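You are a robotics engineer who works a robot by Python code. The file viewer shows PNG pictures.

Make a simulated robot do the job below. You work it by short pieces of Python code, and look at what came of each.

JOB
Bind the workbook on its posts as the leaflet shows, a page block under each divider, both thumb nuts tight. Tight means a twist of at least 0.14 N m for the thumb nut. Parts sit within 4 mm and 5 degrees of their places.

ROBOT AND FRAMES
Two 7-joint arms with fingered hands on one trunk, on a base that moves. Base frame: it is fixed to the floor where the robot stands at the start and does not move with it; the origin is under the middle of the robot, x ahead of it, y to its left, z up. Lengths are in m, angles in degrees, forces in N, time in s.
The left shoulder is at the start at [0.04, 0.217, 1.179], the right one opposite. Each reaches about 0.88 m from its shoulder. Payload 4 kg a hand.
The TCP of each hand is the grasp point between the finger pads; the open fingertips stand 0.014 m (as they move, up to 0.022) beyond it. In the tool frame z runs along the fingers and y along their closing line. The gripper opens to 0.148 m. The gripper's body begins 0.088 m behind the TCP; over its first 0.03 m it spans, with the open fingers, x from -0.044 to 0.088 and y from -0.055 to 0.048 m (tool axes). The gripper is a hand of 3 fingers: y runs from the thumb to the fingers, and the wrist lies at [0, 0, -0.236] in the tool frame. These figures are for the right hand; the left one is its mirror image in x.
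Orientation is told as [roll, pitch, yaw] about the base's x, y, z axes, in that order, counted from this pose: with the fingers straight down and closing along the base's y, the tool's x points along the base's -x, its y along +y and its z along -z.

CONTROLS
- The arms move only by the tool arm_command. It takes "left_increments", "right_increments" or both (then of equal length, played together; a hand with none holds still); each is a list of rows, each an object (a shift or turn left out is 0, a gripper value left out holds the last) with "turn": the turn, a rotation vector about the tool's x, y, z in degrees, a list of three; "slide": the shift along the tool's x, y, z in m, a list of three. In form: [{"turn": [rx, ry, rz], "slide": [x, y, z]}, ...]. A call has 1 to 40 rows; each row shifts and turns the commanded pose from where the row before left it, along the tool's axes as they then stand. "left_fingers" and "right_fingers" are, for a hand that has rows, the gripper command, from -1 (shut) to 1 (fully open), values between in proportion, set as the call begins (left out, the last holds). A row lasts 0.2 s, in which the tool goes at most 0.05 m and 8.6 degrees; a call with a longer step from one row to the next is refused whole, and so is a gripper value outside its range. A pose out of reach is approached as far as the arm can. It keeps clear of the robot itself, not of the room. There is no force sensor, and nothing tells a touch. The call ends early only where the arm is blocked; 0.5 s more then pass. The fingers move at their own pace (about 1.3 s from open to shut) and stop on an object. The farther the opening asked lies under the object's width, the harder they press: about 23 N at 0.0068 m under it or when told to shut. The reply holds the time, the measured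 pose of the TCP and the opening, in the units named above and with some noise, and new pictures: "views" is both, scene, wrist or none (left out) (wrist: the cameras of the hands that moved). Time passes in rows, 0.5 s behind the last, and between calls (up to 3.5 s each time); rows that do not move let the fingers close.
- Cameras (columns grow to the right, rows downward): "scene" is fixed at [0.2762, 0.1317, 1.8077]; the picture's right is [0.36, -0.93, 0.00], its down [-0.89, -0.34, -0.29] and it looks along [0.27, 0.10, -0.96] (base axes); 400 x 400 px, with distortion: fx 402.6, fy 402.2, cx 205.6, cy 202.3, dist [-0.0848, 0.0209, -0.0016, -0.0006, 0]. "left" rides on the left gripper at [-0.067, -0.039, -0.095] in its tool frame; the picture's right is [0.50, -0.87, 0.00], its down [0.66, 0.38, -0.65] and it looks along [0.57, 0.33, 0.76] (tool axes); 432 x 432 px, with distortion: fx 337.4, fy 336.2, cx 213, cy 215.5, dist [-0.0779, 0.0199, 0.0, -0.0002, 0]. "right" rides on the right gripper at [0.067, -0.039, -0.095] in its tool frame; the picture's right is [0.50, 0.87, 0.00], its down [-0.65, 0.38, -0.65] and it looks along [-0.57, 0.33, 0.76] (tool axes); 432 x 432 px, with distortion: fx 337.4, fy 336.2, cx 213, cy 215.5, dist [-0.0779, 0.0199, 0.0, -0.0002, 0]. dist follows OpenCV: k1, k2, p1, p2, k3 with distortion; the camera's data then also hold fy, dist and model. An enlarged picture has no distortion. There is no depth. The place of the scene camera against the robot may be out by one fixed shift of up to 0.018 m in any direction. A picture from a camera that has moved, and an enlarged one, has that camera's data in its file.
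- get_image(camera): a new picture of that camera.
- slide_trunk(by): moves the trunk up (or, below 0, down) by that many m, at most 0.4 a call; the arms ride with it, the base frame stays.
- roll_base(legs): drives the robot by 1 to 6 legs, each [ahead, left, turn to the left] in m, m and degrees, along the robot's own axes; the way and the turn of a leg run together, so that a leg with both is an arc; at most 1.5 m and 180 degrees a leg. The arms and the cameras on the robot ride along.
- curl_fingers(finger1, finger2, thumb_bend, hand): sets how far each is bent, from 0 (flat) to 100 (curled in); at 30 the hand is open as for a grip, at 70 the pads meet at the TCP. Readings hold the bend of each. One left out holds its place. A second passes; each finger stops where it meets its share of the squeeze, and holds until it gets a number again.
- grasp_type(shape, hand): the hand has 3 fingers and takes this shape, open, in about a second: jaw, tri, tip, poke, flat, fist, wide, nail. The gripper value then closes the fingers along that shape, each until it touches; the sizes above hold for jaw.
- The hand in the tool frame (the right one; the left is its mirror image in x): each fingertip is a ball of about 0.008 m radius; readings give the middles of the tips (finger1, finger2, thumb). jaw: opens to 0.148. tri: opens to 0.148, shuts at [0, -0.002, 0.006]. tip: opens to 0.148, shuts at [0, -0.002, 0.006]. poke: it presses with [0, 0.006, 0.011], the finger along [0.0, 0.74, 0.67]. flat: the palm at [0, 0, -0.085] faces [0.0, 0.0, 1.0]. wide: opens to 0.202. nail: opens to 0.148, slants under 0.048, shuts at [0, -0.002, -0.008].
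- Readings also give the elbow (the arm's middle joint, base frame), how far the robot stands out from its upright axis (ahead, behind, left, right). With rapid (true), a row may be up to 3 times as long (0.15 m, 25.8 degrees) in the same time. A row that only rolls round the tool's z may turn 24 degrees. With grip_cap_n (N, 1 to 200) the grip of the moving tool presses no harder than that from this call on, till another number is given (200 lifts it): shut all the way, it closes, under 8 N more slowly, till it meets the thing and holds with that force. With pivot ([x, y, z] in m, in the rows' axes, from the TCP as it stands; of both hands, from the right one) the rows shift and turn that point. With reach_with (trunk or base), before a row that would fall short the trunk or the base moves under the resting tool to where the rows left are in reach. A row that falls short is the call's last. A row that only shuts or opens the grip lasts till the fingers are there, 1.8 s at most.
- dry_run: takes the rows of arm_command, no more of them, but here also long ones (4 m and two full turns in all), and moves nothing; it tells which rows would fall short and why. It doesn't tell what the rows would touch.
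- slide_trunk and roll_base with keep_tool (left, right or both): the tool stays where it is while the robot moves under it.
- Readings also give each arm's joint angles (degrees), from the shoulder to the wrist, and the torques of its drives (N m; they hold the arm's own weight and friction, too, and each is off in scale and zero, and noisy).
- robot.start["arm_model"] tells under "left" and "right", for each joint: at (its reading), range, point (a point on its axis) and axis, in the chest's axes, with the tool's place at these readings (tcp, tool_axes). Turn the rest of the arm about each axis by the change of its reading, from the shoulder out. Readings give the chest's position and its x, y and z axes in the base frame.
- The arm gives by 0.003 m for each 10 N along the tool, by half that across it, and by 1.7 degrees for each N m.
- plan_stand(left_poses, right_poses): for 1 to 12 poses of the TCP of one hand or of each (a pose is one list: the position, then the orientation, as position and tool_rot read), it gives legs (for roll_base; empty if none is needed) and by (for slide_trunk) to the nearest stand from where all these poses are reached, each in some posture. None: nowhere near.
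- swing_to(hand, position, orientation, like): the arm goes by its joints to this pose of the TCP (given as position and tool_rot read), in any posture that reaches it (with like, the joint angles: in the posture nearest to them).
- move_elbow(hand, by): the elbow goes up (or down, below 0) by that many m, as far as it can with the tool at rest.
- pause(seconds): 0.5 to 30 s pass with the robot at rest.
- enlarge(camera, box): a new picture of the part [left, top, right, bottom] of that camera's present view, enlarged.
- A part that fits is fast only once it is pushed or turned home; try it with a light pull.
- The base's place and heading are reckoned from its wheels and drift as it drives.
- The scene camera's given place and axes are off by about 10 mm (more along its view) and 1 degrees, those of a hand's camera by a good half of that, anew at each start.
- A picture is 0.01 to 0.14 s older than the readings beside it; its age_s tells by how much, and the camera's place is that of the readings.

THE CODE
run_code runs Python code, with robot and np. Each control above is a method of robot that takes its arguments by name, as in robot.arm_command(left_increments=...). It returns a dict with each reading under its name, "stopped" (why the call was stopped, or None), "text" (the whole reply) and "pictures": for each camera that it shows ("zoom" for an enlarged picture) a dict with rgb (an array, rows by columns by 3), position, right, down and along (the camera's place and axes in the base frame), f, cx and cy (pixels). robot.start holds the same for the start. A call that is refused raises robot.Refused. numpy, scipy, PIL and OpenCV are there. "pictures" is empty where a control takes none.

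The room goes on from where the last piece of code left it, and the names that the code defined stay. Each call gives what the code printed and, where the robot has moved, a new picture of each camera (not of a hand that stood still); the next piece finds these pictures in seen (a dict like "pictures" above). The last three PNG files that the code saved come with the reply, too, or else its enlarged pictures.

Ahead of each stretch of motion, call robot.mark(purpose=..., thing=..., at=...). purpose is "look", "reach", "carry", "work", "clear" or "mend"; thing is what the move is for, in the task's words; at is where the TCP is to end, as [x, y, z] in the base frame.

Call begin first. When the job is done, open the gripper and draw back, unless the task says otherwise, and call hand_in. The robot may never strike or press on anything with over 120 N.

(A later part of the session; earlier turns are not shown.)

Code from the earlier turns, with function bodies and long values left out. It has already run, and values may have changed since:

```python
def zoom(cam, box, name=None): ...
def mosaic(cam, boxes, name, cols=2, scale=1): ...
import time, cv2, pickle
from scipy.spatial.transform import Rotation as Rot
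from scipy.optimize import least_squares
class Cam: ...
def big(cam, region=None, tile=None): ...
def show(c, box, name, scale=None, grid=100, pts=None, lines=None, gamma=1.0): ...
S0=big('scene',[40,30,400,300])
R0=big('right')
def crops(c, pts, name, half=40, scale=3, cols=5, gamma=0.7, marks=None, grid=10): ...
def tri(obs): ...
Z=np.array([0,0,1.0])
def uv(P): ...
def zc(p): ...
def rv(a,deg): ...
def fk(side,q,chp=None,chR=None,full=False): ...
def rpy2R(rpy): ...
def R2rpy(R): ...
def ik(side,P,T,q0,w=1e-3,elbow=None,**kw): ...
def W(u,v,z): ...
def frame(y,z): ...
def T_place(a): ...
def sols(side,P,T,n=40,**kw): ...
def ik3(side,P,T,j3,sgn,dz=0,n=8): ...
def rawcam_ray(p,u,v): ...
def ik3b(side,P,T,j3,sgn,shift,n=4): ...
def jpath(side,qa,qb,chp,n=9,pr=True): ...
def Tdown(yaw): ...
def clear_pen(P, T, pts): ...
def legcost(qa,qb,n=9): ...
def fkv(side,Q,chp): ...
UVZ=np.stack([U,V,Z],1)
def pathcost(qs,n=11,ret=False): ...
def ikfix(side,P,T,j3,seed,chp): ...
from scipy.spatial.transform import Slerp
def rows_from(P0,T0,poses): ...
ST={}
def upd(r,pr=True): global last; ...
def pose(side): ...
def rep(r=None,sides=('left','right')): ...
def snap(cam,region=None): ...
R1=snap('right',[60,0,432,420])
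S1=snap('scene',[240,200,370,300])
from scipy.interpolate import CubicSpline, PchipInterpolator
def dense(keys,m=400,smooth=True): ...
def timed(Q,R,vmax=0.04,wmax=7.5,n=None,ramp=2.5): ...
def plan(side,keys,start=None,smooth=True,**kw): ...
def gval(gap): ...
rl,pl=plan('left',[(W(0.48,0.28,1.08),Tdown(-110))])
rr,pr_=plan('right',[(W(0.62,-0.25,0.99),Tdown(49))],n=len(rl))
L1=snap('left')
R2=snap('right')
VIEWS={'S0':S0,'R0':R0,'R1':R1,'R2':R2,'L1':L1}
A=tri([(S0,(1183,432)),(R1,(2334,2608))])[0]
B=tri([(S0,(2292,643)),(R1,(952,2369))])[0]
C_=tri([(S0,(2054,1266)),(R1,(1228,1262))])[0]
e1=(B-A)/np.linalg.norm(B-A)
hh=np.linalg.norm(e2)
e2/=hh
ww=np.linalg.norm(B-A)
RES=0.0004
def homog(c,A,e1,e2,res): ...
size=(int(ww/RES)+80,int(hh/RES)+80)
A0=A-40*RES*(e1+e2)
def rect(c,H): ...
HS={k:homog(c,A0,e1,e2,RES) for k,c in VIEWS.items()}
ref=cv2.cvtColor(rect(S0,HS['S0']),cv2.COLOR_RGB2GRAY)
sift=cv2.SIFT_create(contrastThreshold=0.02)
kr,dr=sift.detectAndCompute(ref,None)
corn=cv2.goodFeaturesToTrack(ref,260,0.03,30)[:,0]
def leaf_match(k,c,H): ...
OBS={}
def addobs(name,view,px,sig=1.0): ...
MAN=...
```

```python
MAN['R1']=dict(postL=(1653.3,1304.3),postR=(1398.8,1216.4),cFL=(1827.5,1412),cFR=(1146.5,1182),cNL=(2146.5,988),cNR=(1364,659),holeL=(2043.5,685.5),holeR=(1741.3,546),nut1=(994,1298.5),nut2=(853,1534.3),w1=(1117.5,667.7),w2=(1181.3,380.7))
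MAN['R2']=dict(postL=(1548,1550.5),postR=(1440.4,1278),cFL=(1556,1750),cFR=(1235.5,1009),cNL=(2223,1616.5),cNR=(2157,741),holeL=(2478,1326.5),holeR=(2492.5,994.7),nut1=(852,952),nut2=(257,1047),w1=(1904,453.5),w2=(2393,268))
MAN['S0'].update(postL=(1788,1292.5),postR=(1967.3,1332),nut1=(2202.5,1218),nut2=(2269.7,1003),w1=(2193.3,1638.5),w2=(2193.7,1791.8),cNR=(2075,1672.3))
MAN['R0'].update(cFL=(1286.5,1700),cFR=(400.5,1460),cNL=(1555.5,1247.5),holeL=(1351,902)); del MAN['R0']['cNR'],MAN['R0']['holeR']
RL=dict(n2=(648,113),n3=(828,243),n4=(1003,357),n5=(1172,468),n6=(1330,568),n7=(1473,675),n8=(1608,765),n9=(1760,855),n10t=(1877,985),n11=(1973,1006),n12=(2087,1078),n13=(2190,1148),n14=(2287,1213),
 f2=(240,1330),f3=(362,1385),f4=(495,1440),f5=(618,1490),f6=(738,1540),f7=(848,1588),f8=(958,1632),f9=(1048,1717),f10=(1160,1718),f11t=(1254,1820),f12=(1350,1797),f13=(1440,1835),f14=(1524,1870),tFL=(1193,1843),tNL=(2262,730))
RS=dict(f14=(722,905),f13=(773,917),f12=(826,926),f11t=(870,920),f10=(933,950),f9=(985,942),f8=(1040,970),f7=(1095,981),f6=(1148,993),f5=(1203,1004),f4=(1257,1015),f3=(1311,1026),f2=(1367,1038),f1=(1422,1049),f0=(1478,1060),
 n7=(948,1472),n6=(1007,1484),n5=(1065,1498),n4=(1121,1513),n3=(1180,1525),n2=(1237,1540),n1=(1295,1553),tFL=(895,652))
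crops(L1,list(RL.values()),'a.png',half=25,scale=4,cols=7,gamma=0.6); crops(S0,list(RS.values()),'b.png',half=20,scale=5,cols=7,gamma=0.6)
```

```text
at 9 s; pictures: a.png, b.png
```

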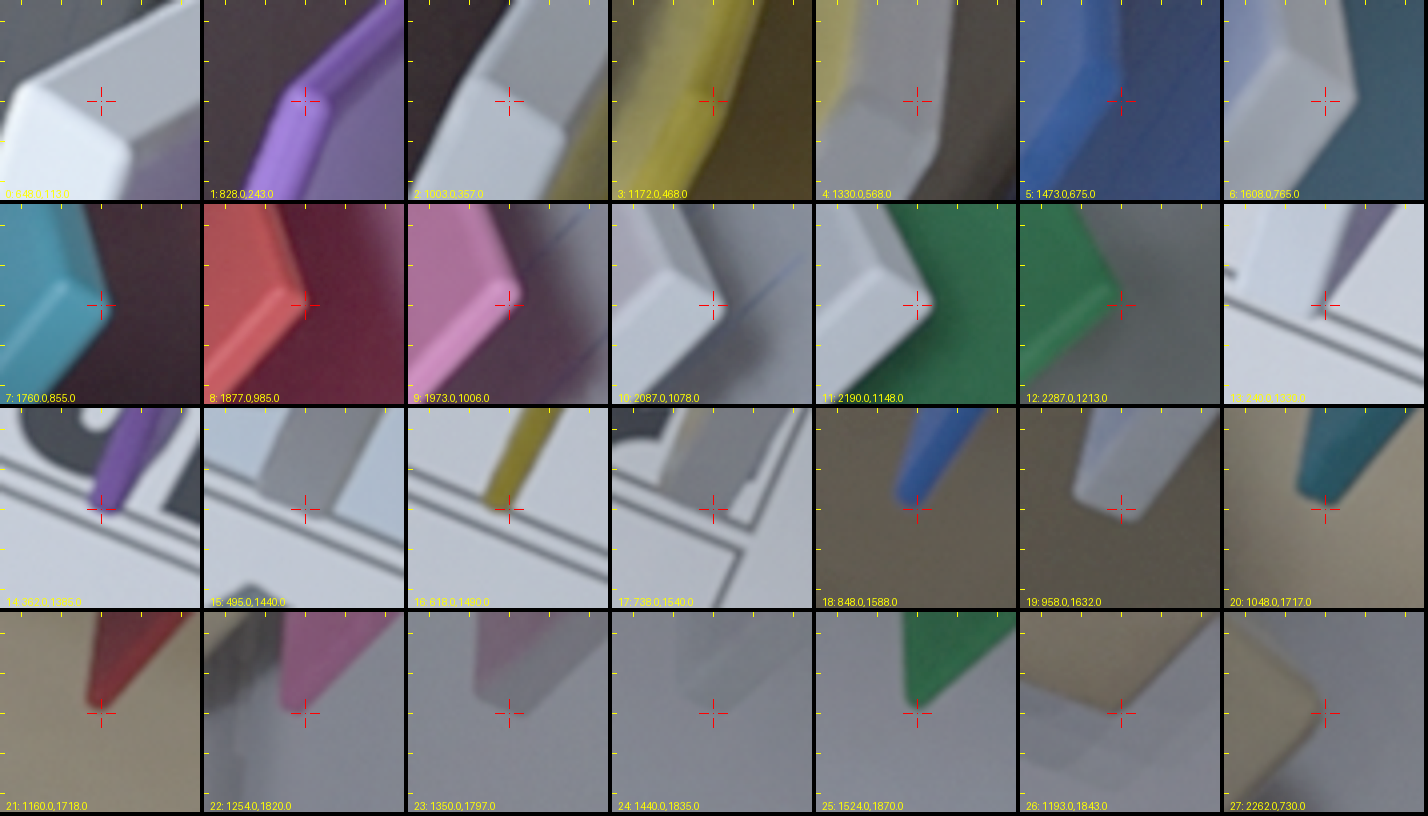

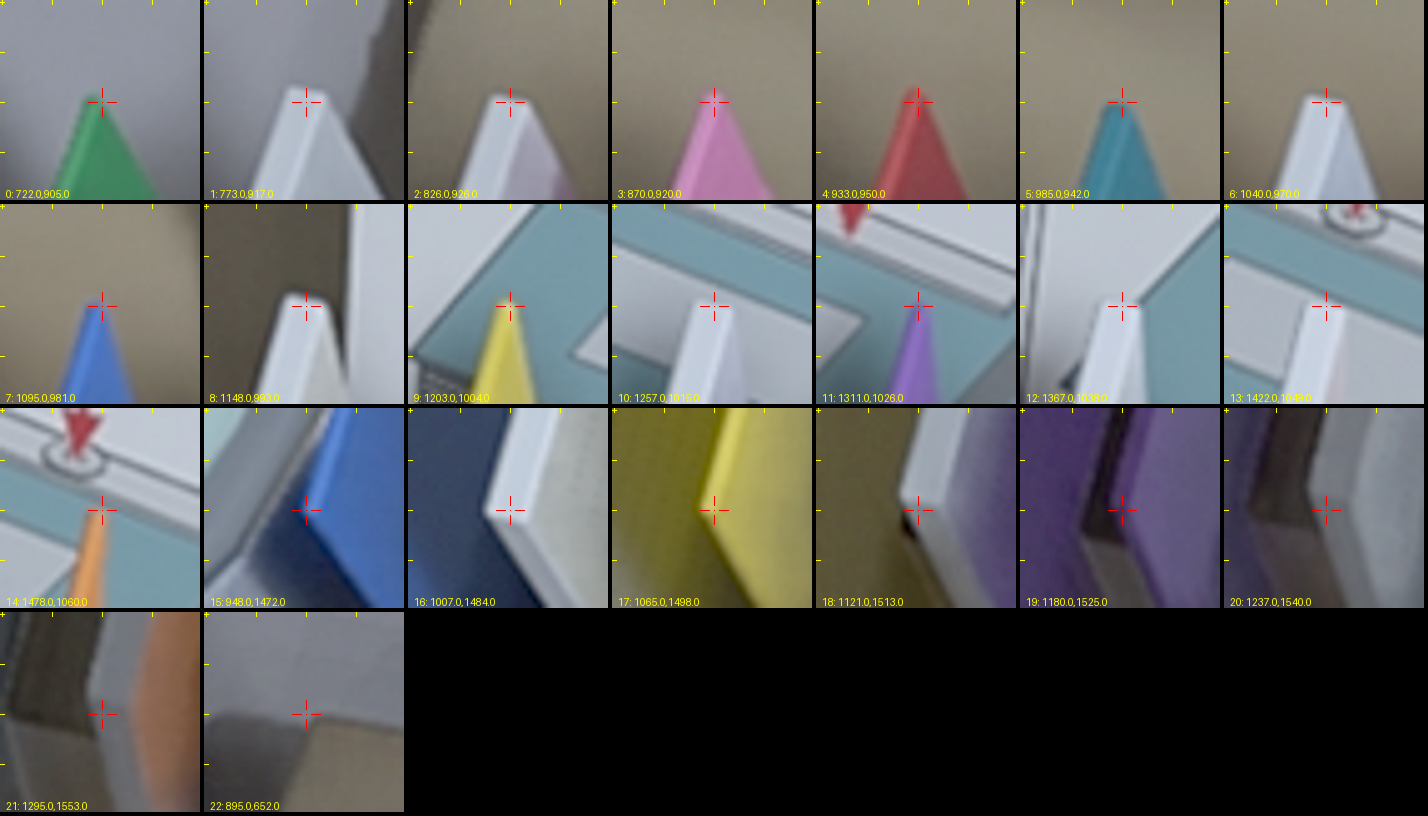

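```python
MAN['L1']=dict(n2=(642,115.5),n3=(828,241),n4=(1006,357),n5=(1171,466),n6=(1324,571),n7=(1469.5,667),n8=(1607,758),n9=(1756.5,852),n10t=(1874,982),n11=(1973,1001),n12=(2083,1074),n13=(2187,1143),n14=(2285,1209),f2=(230,1328),f3=(363,1384),f4=(492,1438),f5=(615,1489),f6=(732.5,1538.5),f7=(846,1586),f8=(954,1632),f9=(1046,1714),f10=(1159,1716),f11t=(1251.5,1819),f12=(1348,1794.5),f13=(1438,1832),f14=(1524,1868),tFL=(1192,1843))
MAN['S0'].update(f14=(720.5,903.7),f13=(773,914.5),f12=(826,925),f11t=(870,918),f10=(932.7,947.7),f9=(984.3,942),f8=(1040,969),f7=(1094,980),f6=(1148,991),f5=(1202.7,1002.7),f4=(1257,1013.7),f3=(1311.3,1025.5),f2=(1367,1037),f1=(1422.5,1048.5),f0=(1477.7,1060.3),n7=(949,1472),n6=(1006,1485),n5=(1064,1498),n4=(1121.5,1511),n3=(1179.5,1524.5),n2=(1237.5,1537.5),tFL=(897,653))
MAN['R0'].update(f0=(1602.5,2279),f5=(2038,2366),f7=(2197,2397),f9=(2352,2467),f3=(1870,2332),f1=(1694,2297),n4=(2667,1835))
for v,d in MAN.items():
    for n,px in d.items(): addobs(n,v,px,0.8 if v=='S0' else 1.3)
from scipy.sparse import lil_matrix
STAND={'R0':0}   # views default to stand 1
CAL={}
def corr(c,mount,noise=None,base=None):
    R=c.R@Rot.from_rotvec(mount[3:6]).as_matrix(); pos=c.pos+c.R@mount[:3]
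    if noise is not None:
        piv=np.array(c.st[c.cam+'_position']); Rn=Rot.from_rotvec(noise[3:]).as_matrix()
        pos=piv+Rn@(pos-piv)+noise[:3]; R=Rn@R
    if base is not None:
        Rb=Rot.from_rotvec([0,0,base[2]]).as_matrix(); pos=Rb@pos+[base[0],base[1],0]; R=Rb@R
    return Cam(pos,R,c.f*(1+mount[6]),c.cx,c.cy,c.img)
TIPOBS=[]  # (view, tool point, px, sigma)
def runBA(verbose=True):
    names=[n for n,o in OBS.items() if len(o)>=2]; vs=list(VIEWS); hv=[v for v in vs if VIEWS[v].cam!='scene']
    stands=sorted(set(STAND.values())-{1}); mi={'scene':0,'left':7,'right':14}
    nb=21; ni={v:nb+6*i for i,v in enumerate(hv)}; nb+=6*len(hv); bi={s:nb+3*i for i,s in enumerate(stands)}; nb+=3*len(stands)
    sig=np.array([.01]*3+[.0175]*3+[.002]+([.004]*3+[.008]*3+[.002])*2+([.0006]*3+[.0018]*3)*len(hv)+[.003,.003,.005]*len(stands))
    X0=np.array([CAL.get('pts',{}).get(n,tri([(VIEWS[v],o[0]) for v,o in OBS[n].items()])[0]) for n in names])
    byv={v:[(i,OBS[n][v]) for i,n in enumerate(names) if v in OBS[n]] for v in vs}
    byv={v:(np.array([a[0] for a in l],int),np.array([a[1][0] for a in l]).reshape(-1,2),np.array([a[1][1] for a in l])) for v,l in byv.items()}
    def cams(x):
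        p=x[:nb]*sig; out={}
        for v in vs:
            c=VIEWS[v]; s=STAND.get(v,1)
            out[v]=corr(c,p[mi[c.cam]:mi[c.cam]+7],p[ni[v]:ni[v]+6] if v in ni else None,p[bi[s]:bi[s]+3] if (s in bi and v in ni) else None)
        return out,p
    lev=[[names.index(n) for n in g if n in names] for g in LEVEL]
    def f(x):
        cs,p=cams(x); X=X0+x[nb:].reshape(-1,3)*0.001; e=[x[:nb]]
        for v in vs:
            i,px,sg=byv[v]
            if len(i):
                rr=((cs[v].proj(X[i])-px)/sg[:,None]).ravel(); e.append(np.sign(rr)*np.sqrt(8*(np.sqrt(1+rr**2/4)-1)))
        for g in lev: e.append((X[g,2]-X[g,2].mean())/0.0002)
        for v,pt,px,sg in TIPOBS:
            c=VIEWS[v]; Pt=np.array(c.st[c.cam+'_position'])+rpy2R(c.st[c.cam+'_tool_rot'])@np.array(pt)
            e.append((corr(c,p[mi[c.cam]:mi[c.cam]+7]).proj(Pt)-px)/sg)
        return np.concatenate(e)
    r=least_squares(f,np.zeros(nb+3*len(names)),method='lm',max_nfev=30000)
    cs,p=cams(r.x); X=X0+r.x[nb:].reshape(-1,3)*0.001
    cov=np.linalg.inv(r.jac.T@r.jac); sd=np.sqrt(np.diag(cov))
    CAL.update(cams=cs,pts=dict(zip(names,X)),mount={k:p[i:i+7] for k,i in mi.items()},noise={v:p[i:i+6] for v,i in ni.items()},base={s:p[i:i+3] for s,i in bi.items()},sd=dict(zip(names,sd[nb:].reshape(-1,3))))
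    if verbose:
        for k,i in mi.items(): print(k,'t mm',np.round(p[i:i+3]*1e3,1),'deg',np.round(np.degrees(p[i+3:i+6]),2),'f',round(p[i+6],4),'sd',np.round(sd[i:i+3]*sig[i:i+3]*1e3,1))
        for v in vs:
            i,px,sg=byv[v]
            if len(i): print(v,len(i),'rms px',round(float(np.sqrt(np.mean((cs[v].proj(X[i])-px)**2))),2),(np.round(p[ni[v]:ni[v]+3]*1e3,1),np.round(np.degrees(p[ni[v]+3:ni[v]+6]),2)) if v in ni else '')
        print('base',CAL['base'])
LEVEL=[['cFL','cFR','cNL','cNR'],['postL','postR'],['nut1','nut2'],['f0','f1','f2','f3','f4','f5','f6','f7','f8','f10','f12','f13','f14','n2','n3','n4','n5','n6','n7']]
t0=time.time(); runBA(); print(time.time()-t0)
for n,X in CAL['pts'].items():
    if not n.startswith('lf'): print(n,uv(X),np.round(CAL['sd'][n],1))
```

```text
scene t mm [10.2 10.2 17.4] deg [ 0.21 -0.36  1.23] f 0.0006 sd [2.2 2.2 4.4]
left t mm [ 3.6  1.8 -2. ] deg [ 0.22 -0.38 -0.27] f 0.0011 sd [1.9 2.3 2.4]
right t mm [-2.6 -0.1 -0.7] deg [-0.68 -0.03 -0.04] f -0.0005 sd [1.8 2.4 2.4]
S0 156 rms px 0.18 
R0 65 rms px 0.3 (array([-0. ,  0.1,  0.7]), array([ 0.03, -0.06, -0.02]))
R1 104 rms px 0.21 (array([ 0. , -0.1, -0.1]), array([-0.03, -0.  , -0.01]))
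R2 61 rms px 0.27 (array([ 0.1, -0. , -0.6]), array([-0.02,  0.04,  0.03]))
L1 53 rms px 0.24 (array([-0.1,  0.1,  0.1]), array([-0.03, -0.01, -0.01]))
base {0: array([-0.0005,  0.0014, -0.0014])}
3.715064764022827
postL [ 0.6714 -0.0135  0.7784] [1.3 1.2 3.5]
postR [ 0.6683 -0.0938  0.7784] [1.3 1.3 3.5]
cFL [0.6903 0.0541 0.7783] [1.4 1.3 3.5]
cFR [ 0.6825 -0.1628  0.7782] [1.5 1.5 3.5]
cNL [0.5328 0.0598 0.7782] [1.2 1.2 3.5]
cNR [ 0.525  -0.1573  0.7782] [1.3 1.4 3.5]
holeL [ 0.4759 -0.0065  0.7735] [1.2 1.3 3.5]
holeR [ 0.473  -0.0867  0.7735] [1.3 1.3 3.5]
nut1 [ 0.7442 -0.1925  0.7705] [1.7 1.7 3.6]
nut2 [ 0.8569 -0.2129  0.7705] [2.2 2.  3.6]
w1 [ 0.5531 -0.2089  0.7633] [1.5 1.6 3.5]
w2 [ 0.4853 -0.2131  0.7724] [1.5 1.6 3.5]
f14 [0.7062 0.4499 0.9132] [2.5 2.6 3.1]
f13 [0.7054 0.4274 0.9131] [2.4 2.5 3.1]
f12 [0.7047 0.4048 0.9131] [2.3 2.4 3.1]
f11t [0.7033 0.3822 0.9294] [2.2 2.3 3.2]
f10 [0.7029 0.3595 0.9131] [2.1 2.2 3.1]
f9 [0.7053 0.337  0.9211] [2.  2.1 3.1]
f8 [0.7016 0.3145 0.9131] [1.9 2.  3.1]
f7 [0.7007 0.2919 0.9131] [1.9 1.9 3.1]
f6 [0.6999 0.2693 0.9131] [1.8 1.8 3.1]
f5 [0.6989 0.2467 0.9132] [1.7 1.8 3.1]
f4 [0.6982 0.2242 0.9131] [1.6 1.7 3.1]
f3 [0.6972 0.2016 0.9131] [1.6 1.6 3.1]
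f2 [0.6964 0.1791 0.9131] [1.5 1.5 3.1]
f1 [0.6956 0.1563 0.9132] [1.5 1.5 3.1]
f0 [0.6947 0.1337 0.9132] [1.4 1.4 3.1]
n7 [0.4904 0.2994 0.9131] [1.8 1.9 3.1]
n6 [0.4896 0.2768 0.9131] [1.7 1.8 3.1]
n5 [0.4886 0.2542 0.9131] [1.6 1.7 3.1]
n4 [0.4878 0.2316 0.9131] [1.6 1.6 3.1]
n3 [0.4871 0.2089 0.9132] [1.5 1.6 3.1]
n2 [0.4861 0.1864 0.9132] [1.4 1.5 3.1]
tFL [0.9309 0.4677 0.7569] [3.4 3.3 4. ]
at 9 s; pictures: none, as the robot has not moved
```

```python
PT=CAL['pts']
d=PT['f14']-PT['f0']; th=np.arctan2(-d[0],d[1]); print(np.degrees(th))
d2=PT['postL']-PT['postR']; print(np.degrees(np.arctan2(-d2[0],d2[1])), np.degrees(np.arctan2(*(PT['f4']-PT['n4'])[[1,0]])))
U=np.array([np.cos(th),np.sin(th),0]); V=np.array([-np.sin(th),np.cos(th),0]); UVZ=np.stack([U,V,Z],1)
T_pick=frame(-V,-Z)
for n,X in PT.items():
    if not n.startswith('lf'): print(n,uv(X))
CM=CAL['cams']
def vline(obs):
    A=[];b=[]
    for v,px in obs:
        c=CM[v]; d=c.ray(*px); n=np.array([-d[1],d[0]]); n/=np.linalg.norm(n); A.append(n); b.append(n@c.pos[:2])
    x=np.linalg.lstsq(np.array(A),np.array(b),rcond=None)[0]; return uv([x[0],x[1],0]),np.array(A)@x-np.array(b)
print('corner',vline([('S0',(780,430)),('S0',(860,618)),('R1',(2405,2030)),('R1',(2600,2500)),('L1',(1238,1860)),('L1',(1160,2700))]))
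zt=PT['tFL'][2]
print('table NL',uv(CM['L1'].onz(2262,730,zt)))
for nm,o in dict(tipL=[('S0',(1805.5,1251)),('R0',(1018,1758)),('R2',(1562,1734.5))],tipR=[('S0',(1993.5,1291)),('R0',(652.5,1665)),('R2',(1448,1459))]).items():
    X,res=tri([(CM[v],p) for v,p in o]); print(nm,uv(X),np.round(np.array(res)*1e3,2))
lf=np.array([uv(X) for n,X in PT.items() if n.startswith('lf')]); co=np.polyfit(lf[:,2],lf[:,0],1); print('leaflet u(z)',co,np.polyval(co,[0.76,0.83,0.9,1.0]))
for a,b in [((1183,432),(2334,2608)),((2292,643),(952,2369)),((2054,1266),(1228,1262))]: print(uv(tri([(CM['S0'],a),(CM['R1'],b)])[0]))
print('rack bar',uv(tri([(CM['R0'],(1598,1822)),(CM['R2'],(1715,2008))])[0]),uv(tri([(CM['R0'],(1986,1345)),(CM['R2'],(2412,1890))])[0]))
print('orange bottom',uv(tri([(CM['R0'],(2001,1150)),(CM['R2'],(2436,1740)),(CM['S0'],(1366,1641))])[0]))
for s,v in [('left','L1'),('right','R2')]:
    P,T=pose(s); c=CM[v]; print(s,[c.proj(P+T@np.array(t)) for t in ST[s+'_fingertips']])
crops(R2,[(1562,1734.5),(1448,1459)],'a.png',half=60,scale=4)
```

```text
6.908945597702394
6.832857563259613 6.975294883995332
postL [0.6714 0.011  0.7784]
postR [ 0.6713 -0.0694  0.7784]
cFL [0.6879 0.0793 0.7783]
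cFR [ 0.688  -0.1378  0.7782]
cNL [0.5303 0.0792 0.7782]
cNR [ 0.5303 -0.138   0.7782]
holeL [0.4758 0.0109 0.7735]
holeR [ 0.4758 -0.0694  0.7735]
nut1 [ 0.7508 -0.1652  0.7705]
nut2 [ 0.8641 -0.1815  0.7705]
w1 [ 0.5603 -0.1886  0.7633]
w2 [ 0.4927 -0.1952  0.7724]
f14 [0.6893 0.4753 0.9132]
f13 [0.6893 0.4528 0.9131]
f12 [0.6895 0.4302 0.9131]
f11t [0.6889 0.4076 0.9294]
f10 [0.6893 0.385  0.9131]
f9 [0.6926 0.3626 0.9211]
f8 [0.6897 0.3399 0.9131]
f7 [0.6896 0.3173 0.9131]
f6 [0.6896 0.2946 0.9131]
f5 [0.6894 0.272  0.9132]
f4 [0.6896 0.2495 0.9131]
f3 [0.6894 0.2269 0.9131]
f2 [0.6894 0.2044 0.9131]
f1 [0.6894 0.1815 0.9132]
f0 [0.6893 0.159  0.9132]
n7 [0.4792 0.3171 0.9131]
n6 [0.4792 0.2945 0.9131]
n5 [0.479  0.2719 0.9131]
n4 [0.479  0.2492 0.9131]
n3 [0.4791 0.2265 0.9132]
n2 [0.479  0.204  0.9132]
tFL [0.9133 0.5014 0.7569]
corner (array([0.9281, 0.527 , 0.    ]), array([-0.002 ,  0.0018, -0.0006,  0.0006, -0.0002,  0.0003]))
table NL [0.4444 0.5012 0.7569]
tipL [0.6715 0.011  0.8302] [0.26 0.11 0.19]
tipR [ 0.6711 -0.0694  0.8305] [0.43 0.16 0.34]
leaflet u(z) [0.5791 0.2754] [0.7155 0.756  0.7966 0.8545]
[0.8677 0.3154 1.0239]
[ 0.867  -0.1045  1.0237]
[ 0.7163 -0.1049  0.7635]
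rack bar [0.6682 0.1563 0.8077] [0.4992 0.1573 0.8074]
orange bottom [0.4788 0.1584 0.766 ]
left [array([-73.4003, 630.6005]), array([1349.863 , 1991.0339]), array([2724.9436,  645.5286])]
right [array([2820.0269,  640.7224]), array([1412.4409, 1985.3133]), array([ 14.6758, 623.6451])]
at 9 s; pictures: a.png
```

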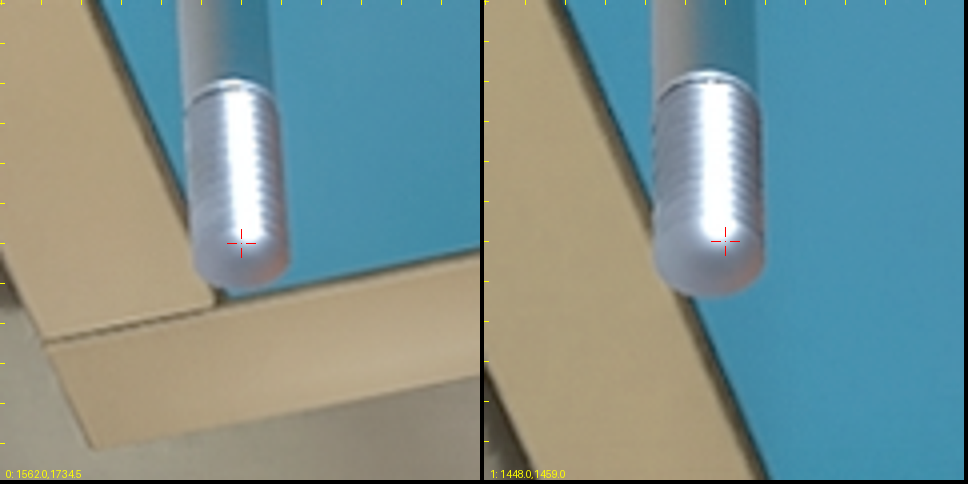

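```python
SLOT=lambda k:0.159+0.0226*k
UC=0.5843; ZTOP=0.9131
rl,pl=plan('left',[(W(UC,SLOT(6)-0.0035,0.952),T_pick)])
print(len(rl),robot.dry_run(left_increments=rl)['text'])
robot.mark(purpose='reach',thing='page block',at=W(UC,SLOT(6)-0.0035,0.908).tolist())
r=upd(robot.arm_command(left_increments=rl,left_fingers=gval(0.016)))
print(ST['left_fingertips'],ST['left_bend'],R2rpy(T_pick))
L2=snap('left')
show(L2,[50,50,2750,2750],'a.png',scale=0.48,grid=200,gamma=0.8)
```

```text
11 every row is in reach
left fingertips at the last pose, as now bent (base frame): [[0.479, 0.31, 0.947], [0.62, 0.327, 0.947], [0.535, 0.441, 0.948]]
t 11.7 trunk [-0.479, 0.026] base [0.0739, -0.1393, -0.1]
left uvz [0.5845 0.2919 0.955 ] rot [-0.2, -0.1, -173.1] gap 0.0169 q [78.4, -2.8, 95.2, 83.5, 70.5, 99.5, -15.5] elb [0.479 0.031 1.231]
right uvz [ 0.6268 -0.2265  0.9925] rot [-0.1, -0.2, 48.8] gap 0.148 q [87.6, 7.0, -101.6, 66.4, -115.5, 92.8, 72.8] elb [ 0.432 -0.427  1.289]
[[-0.0065, 0.0014, 0.0022], [0.0063, 0.0023, 0.0015], [0.0004, -0.011, 0.0023]] [72.0, 72.0, 66.0] [   0.        0.     -173.0911]
at 12 s; pictures: scene, left, a.png
```

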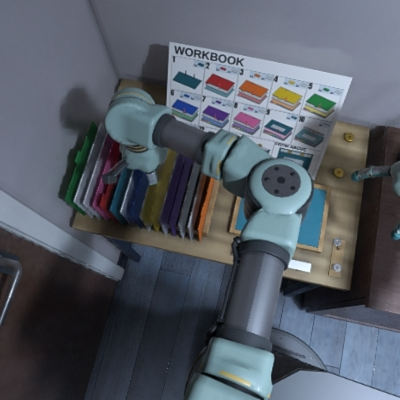

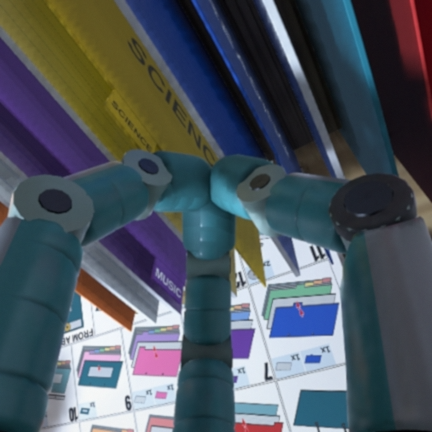

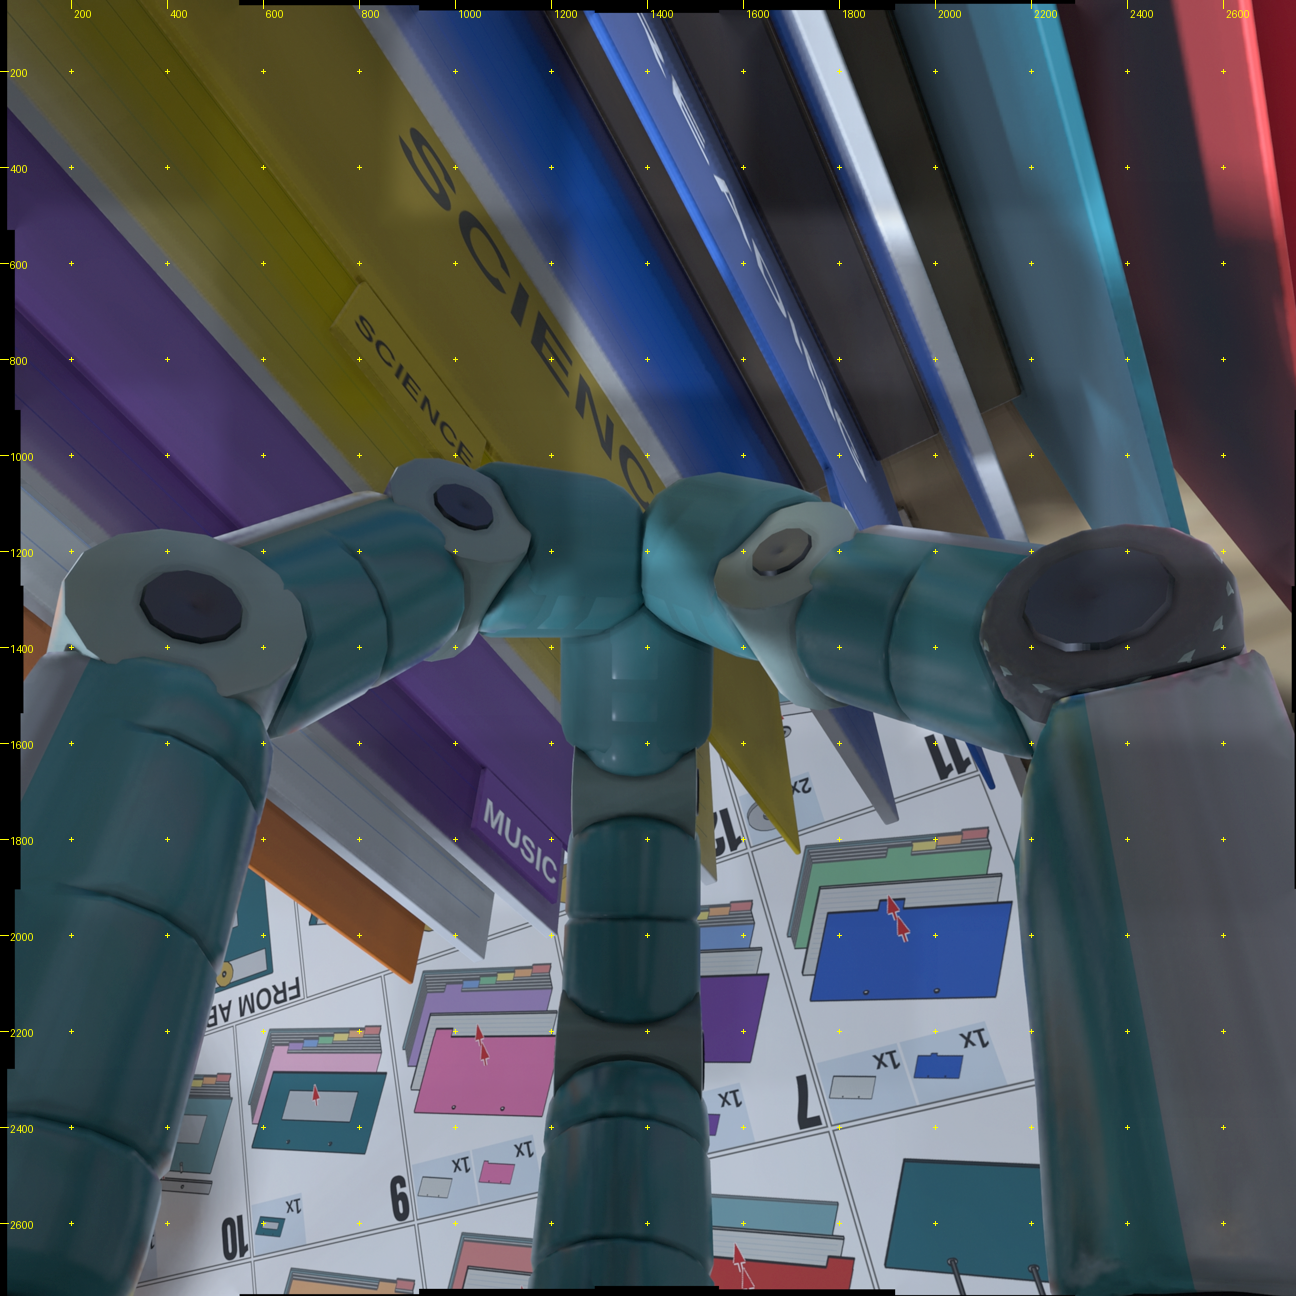

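```python
print(last['text'])
cl=corr(L2,CAL['mount']['left']); P,T=pose('left')
ct=Cam(T.T@(cl.pos-P),T.T@cl.R,cl.f,cl.cx,cl.cy,L2.img); print('cam in tool',ct.pos)
for nm,rad,pxs in [('f1',np.array([-0.866,0.5,0]),[(1017,1106),(450,1315)]),('thumb',np.array([0,-1.0,0]),[(1680,1200),(2340,1300)])]:
    n=np.cross(rad,[0,0,1]); n*=np.sign(n@ct.pos)
    for px in pxs:
        for off in [0.008,0.01]:
            X=ct.onplane(*px,n*off,n); print(nm,off,'rho',round(X@rad,4),'z',round(X[2],4))
tp=[ct.proj(np.array(t)) for t in ST['left_fingertips']]; print(tp)
lines=[]
for t in ST['left_fingertips']:
    t=np.array(t); d=t-ct.pos; d/=np.linalg.norm(d); a=np.cross(d,[0,0,1]); a/=np.linalg.norm(a); b=np.cross(d,a)
    lines.append([tuple(ct.proj(t+0.008*(np.cos(k)*a+np.sin(k)*b))) for k in np.linspace(0,2*np.pi,40)])
for k in range(3,10):
    lines.append([tuple(cl.proj(W(u,SLOT(k),ZTOP))) for u in (0.53,0.6894)])
show(L2,[700,600,2200,2000],'a.png',scale=0.8,grid=200,gamma=0.6,pts=tp,lines=lines)
```

```text
t: 11.7
left_position: [0.5451, 0.3601, 0.955]
left_tool_rot: [-0.2, -0.1, -173.1]
left_finger_gap: 0.0169
left_shape: jaw
left_bend: [72.0, 72.0, 66.0]
left_fingertips: [[-0.0065, 0.0014, 0.0022], [0.0063, 0.0023, 0.0015], [0.0004, -0.011, 0.0023]]
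left_joint angles: [78.4, -2.8, 95.2, 83.5, 70.5, 99.5, -15.5]
left_joint torques: [18.77, 0.71, -5.73, 1.35, 0.04, -0.1, 0.01]
left_elbow: [0.472, 0.0881, 1.2307]
right_position: [0.6495, -0.1495, 0.9925]
right_tool_rot: [-0.1, -0.2, 48.8]
right_finger_gap: 0.148
right_shape: jaw
right_bend: [30.0, 30.0, 30.0]
right_fingertips: [[0.0705, 0.0411, 0.0064], [-0.0713, 0.0413, 0.0063], [0.0, -0.0822, 0.0064]]
right_joint angles: [87.6, 7.0, -101.6, 66.4, -115.5, 92.8, 72.8]
right_joint torques: [21.94, -1.59, 5.71, 0.26, -0.25, -0.24, -0.1]
right_elbow: [0.4802, -0.3717, 1.2894]
left joints allow a turn about the tool's z of: [190.0, -190.0]
trunk travel left (down, up): [-0.479, 0.026]
robot x, y, heading: [0.0739, -0.1393, -0.1]
stands out: [0.651, 0.276, 0.559, 0.304]
chest position: [0.0785, -0.1376, 1.3094]
chest axes: [[1.0, -0.0003, -0.0053], [0.0003, 1.0, -0.001], [0.0053, 0.001, 1.0]]
cam in tool [-0.065  -0.0416 -0.0959]
f1 0.008 rho 0.025 z -0.0045
f1 0.01 rho 0.0253 z -0.0075
f1 0.008 rho 0.0439 z -0.0347
f1 0.01 rho 0.0436 z -0.0367
thumb 0.008 rho 0.0243 z -0.0126
thumb 0.01 rho 0.0249 z -0.0155
thumb 0.008 rho 0.0487 z -0.0365
thumb 0.01 rho 0.0485 z -0.0386
[array([1280.3015, 1251.0924]), array([1374.5618, 1403.0611]), array([1514.2078, 1247.7467])]
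at 12 s; pictures: a.png
```

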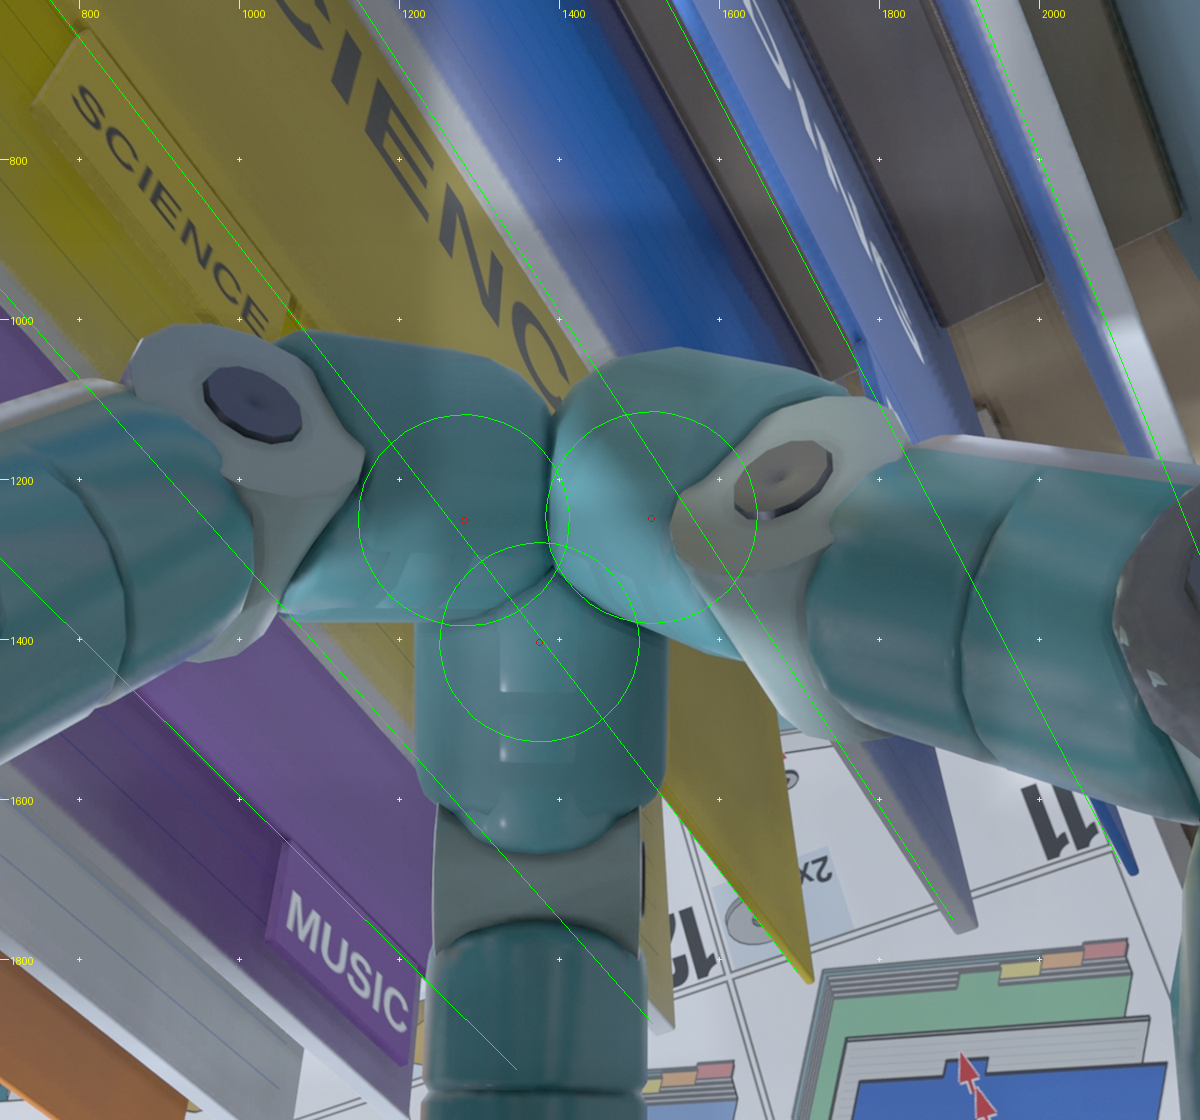

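```python
r=upd(robot.arm_command(left_increments=[{'slide':[0,0,0.002]},{'slide':[0,0,0.002]}],left_fingers=gval(0.030)))
print(ST['left_fingertips'],ST['left_bend'])
L3=snap('left',[0,60,432,330])
show(L3,[50,400,2750,2100],'a.png',scale=0.48,grid=200,gamma=0.8)
```

```text
t 12.5 trunk [-0.479, 0.026] base [0.0739, -0.1393, -0.1]
left uvz [0.5843 0.2922 0.9499] rot [-0.2, -0.1, -173.1] gap 0.0296 q [77.8, -2.7, 95.3, 83.0, 71.2, 99.2, -15.2] elb [0.477 0.032 1.232]
right uvz [ 0.6268 -0.2263  0.9924] rot [-0.1, -0.2, 48.8] gap 0.148 q [87.6, 6.9, -101.6, 66.3, -115.5, 92.8, 72.8] elb [ 0.432 -0.427  1.289]
[[-0.0189, 0.0105, 0.0057], [0.0198, 0.0115, 0.0058], [0.0, -0.0232, 0.005]] [62.0, 62.0, 62.0]
at 13 s; pictures: scene, left, a.png
```

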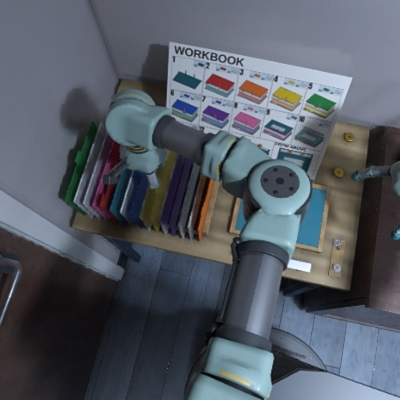

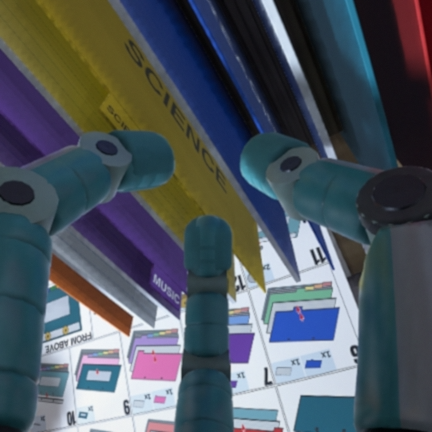

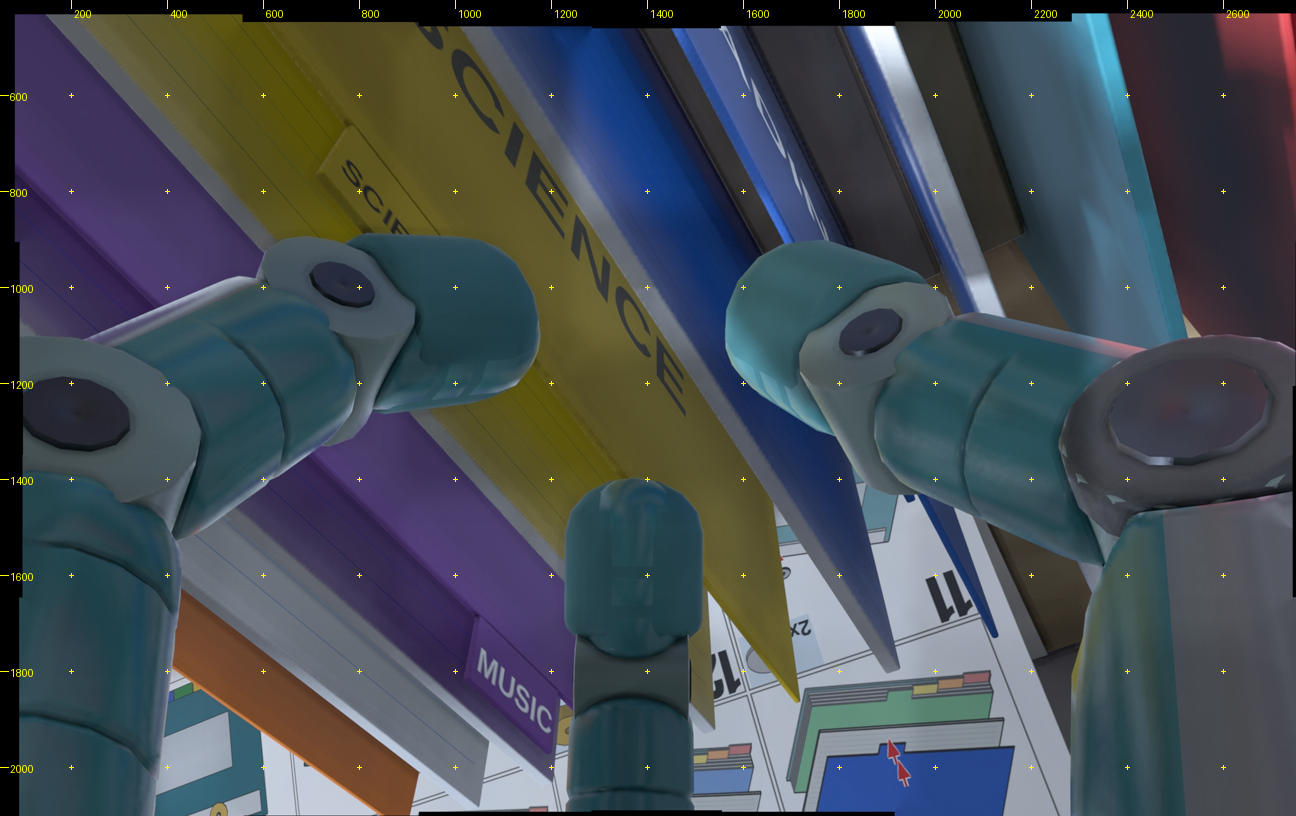

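```python
for nm,rad,pxs,tip in [('f1',np.array([-0.866,0.5,0]),[(765,993),(212,1263)],0),('thumb',np.array([0,-1.0,0]),[(1865,1092),(2530,1250)],2)]:
    n=np.cross(rad,[0,0,1]); n*=np.sign(n@ct.pos)
    t=np.array(ST['left_fingertips'][tip]); print(nm,'tip',t@rad,t[2])
    for px in pxs:
        for off in [0.008,0.01]:
            X=ct.onplane(*px,n*off,n); print(nm,off,'rho',round(X@rad,4),'z',round(X[2],4))
    # silhouette points on the finger's plane
for nm,rad,pxs in [('f1',np.array([-0.866,0.5,0]),[(1172,1060),(1100,920),(1000,893),(800,888),(650,900),(1100,1220),(830,1262)]),('thumb',np.array([0,-1.0,0]),[(1562,1080),(1650,925),(1770,903),(1990,990),(2080,1055),(1620,1200),(1790,1310)])]:
    n=np.cross(rad,[0,0,1])
    print(nm,[(round(ct.onplane(*px,np.zeros(3),n)@rad,4),round(ct.onplane(*px,np.zeros(3),n)[2],4)) for px in pxs])
tp=[ct.proj(np.array(t)) for t in ST['left_fingertips']]; print(tp)
lines=[]
for t in ST['left_fingertips']:
    t=np.array(t); d=t-ct.pos; d/=np.linalg.norm(d); a=np.cross(d,[0,0,1]); a/=np.linalg.norm(a); b=np.cross(d,a)
    lines.append([tuple(ct.proj(t+0.008*(np.cos(k)*a+np.sin(k)*b))) for k in np.linspace(0,2*np.pi,40)])
cl=corr(L3,CAL['mount']['left'])
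for k in range(3,10):
    lines.append([tuple(cl.proj(W(u,SLOT(k),ZTOP))) for u in (0.53,0.6894)])
show(L3,[500,600,2300,2000],'a.png',scale=0.7,grid=200,gamma=0.6,pts=tp,lines=lines)
S2=snap('scene',[100,120,200,220])
show(S2,[780,900,1380,1520],'b.png',scale=1.7,gamma=0.7)
show(L1,[900,50,1700,850],'c.png',scale=1.5,gamma=0.5)
```

```text
f1 tip 0.021617400000000002 0.0057
f1 0.008 rho 0.0388 z -0.0048
f1 0.01 rho 0.0387 z -0.0078
f1 0.008 rho 0.0518 z -0.0367
f1 0.01 rho 0.0513 z -0.0386
thumb tip 0.0232 0.005
thumb 0.008 rho 0.0346 z -0.0106
thumb 0.01 rho 0.0348 z -0.0136
thumb 0.008 rho 0.055 z -0.0376
thumb 0.01 rho 0.0545 z -0.0397
f1 [(np.float64(0.0145), np.float64(0.0205)), (np.float64(0.0215), np.float64(0.0337)), (np.float64(0.0286), np.float64(0.0307)), (np.float64(0.0402), np.float64(0.0197)), (np.float64(0.0471), np.float64(0.011)), (np.float64(0.0171), np.float64(0.0003)), (np.float64(0.0306), np.float64(-0.013))]
thumb [(np.float64(0.0154), np.float64(0.0174)), (np.float64(0.0231), np.float64(0.0315)), (np.float64(0.0314), np.float64(0.0266)), (np.float64(0.0418), np.float64(0.0055)), (np.float64(0.0446), np.float64(-0.0039)), (np.float64(0.0183), np.float64(0.0017)), (np.float64(0.0266), np.float64(-0.0142))]
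[array([1044.797 , 1132.5958]), array([1360.6562, 1537.4408]), array([1690.6022, 1133.7006])]
at 13 s; pictures: a.png, b.png, c.png
```

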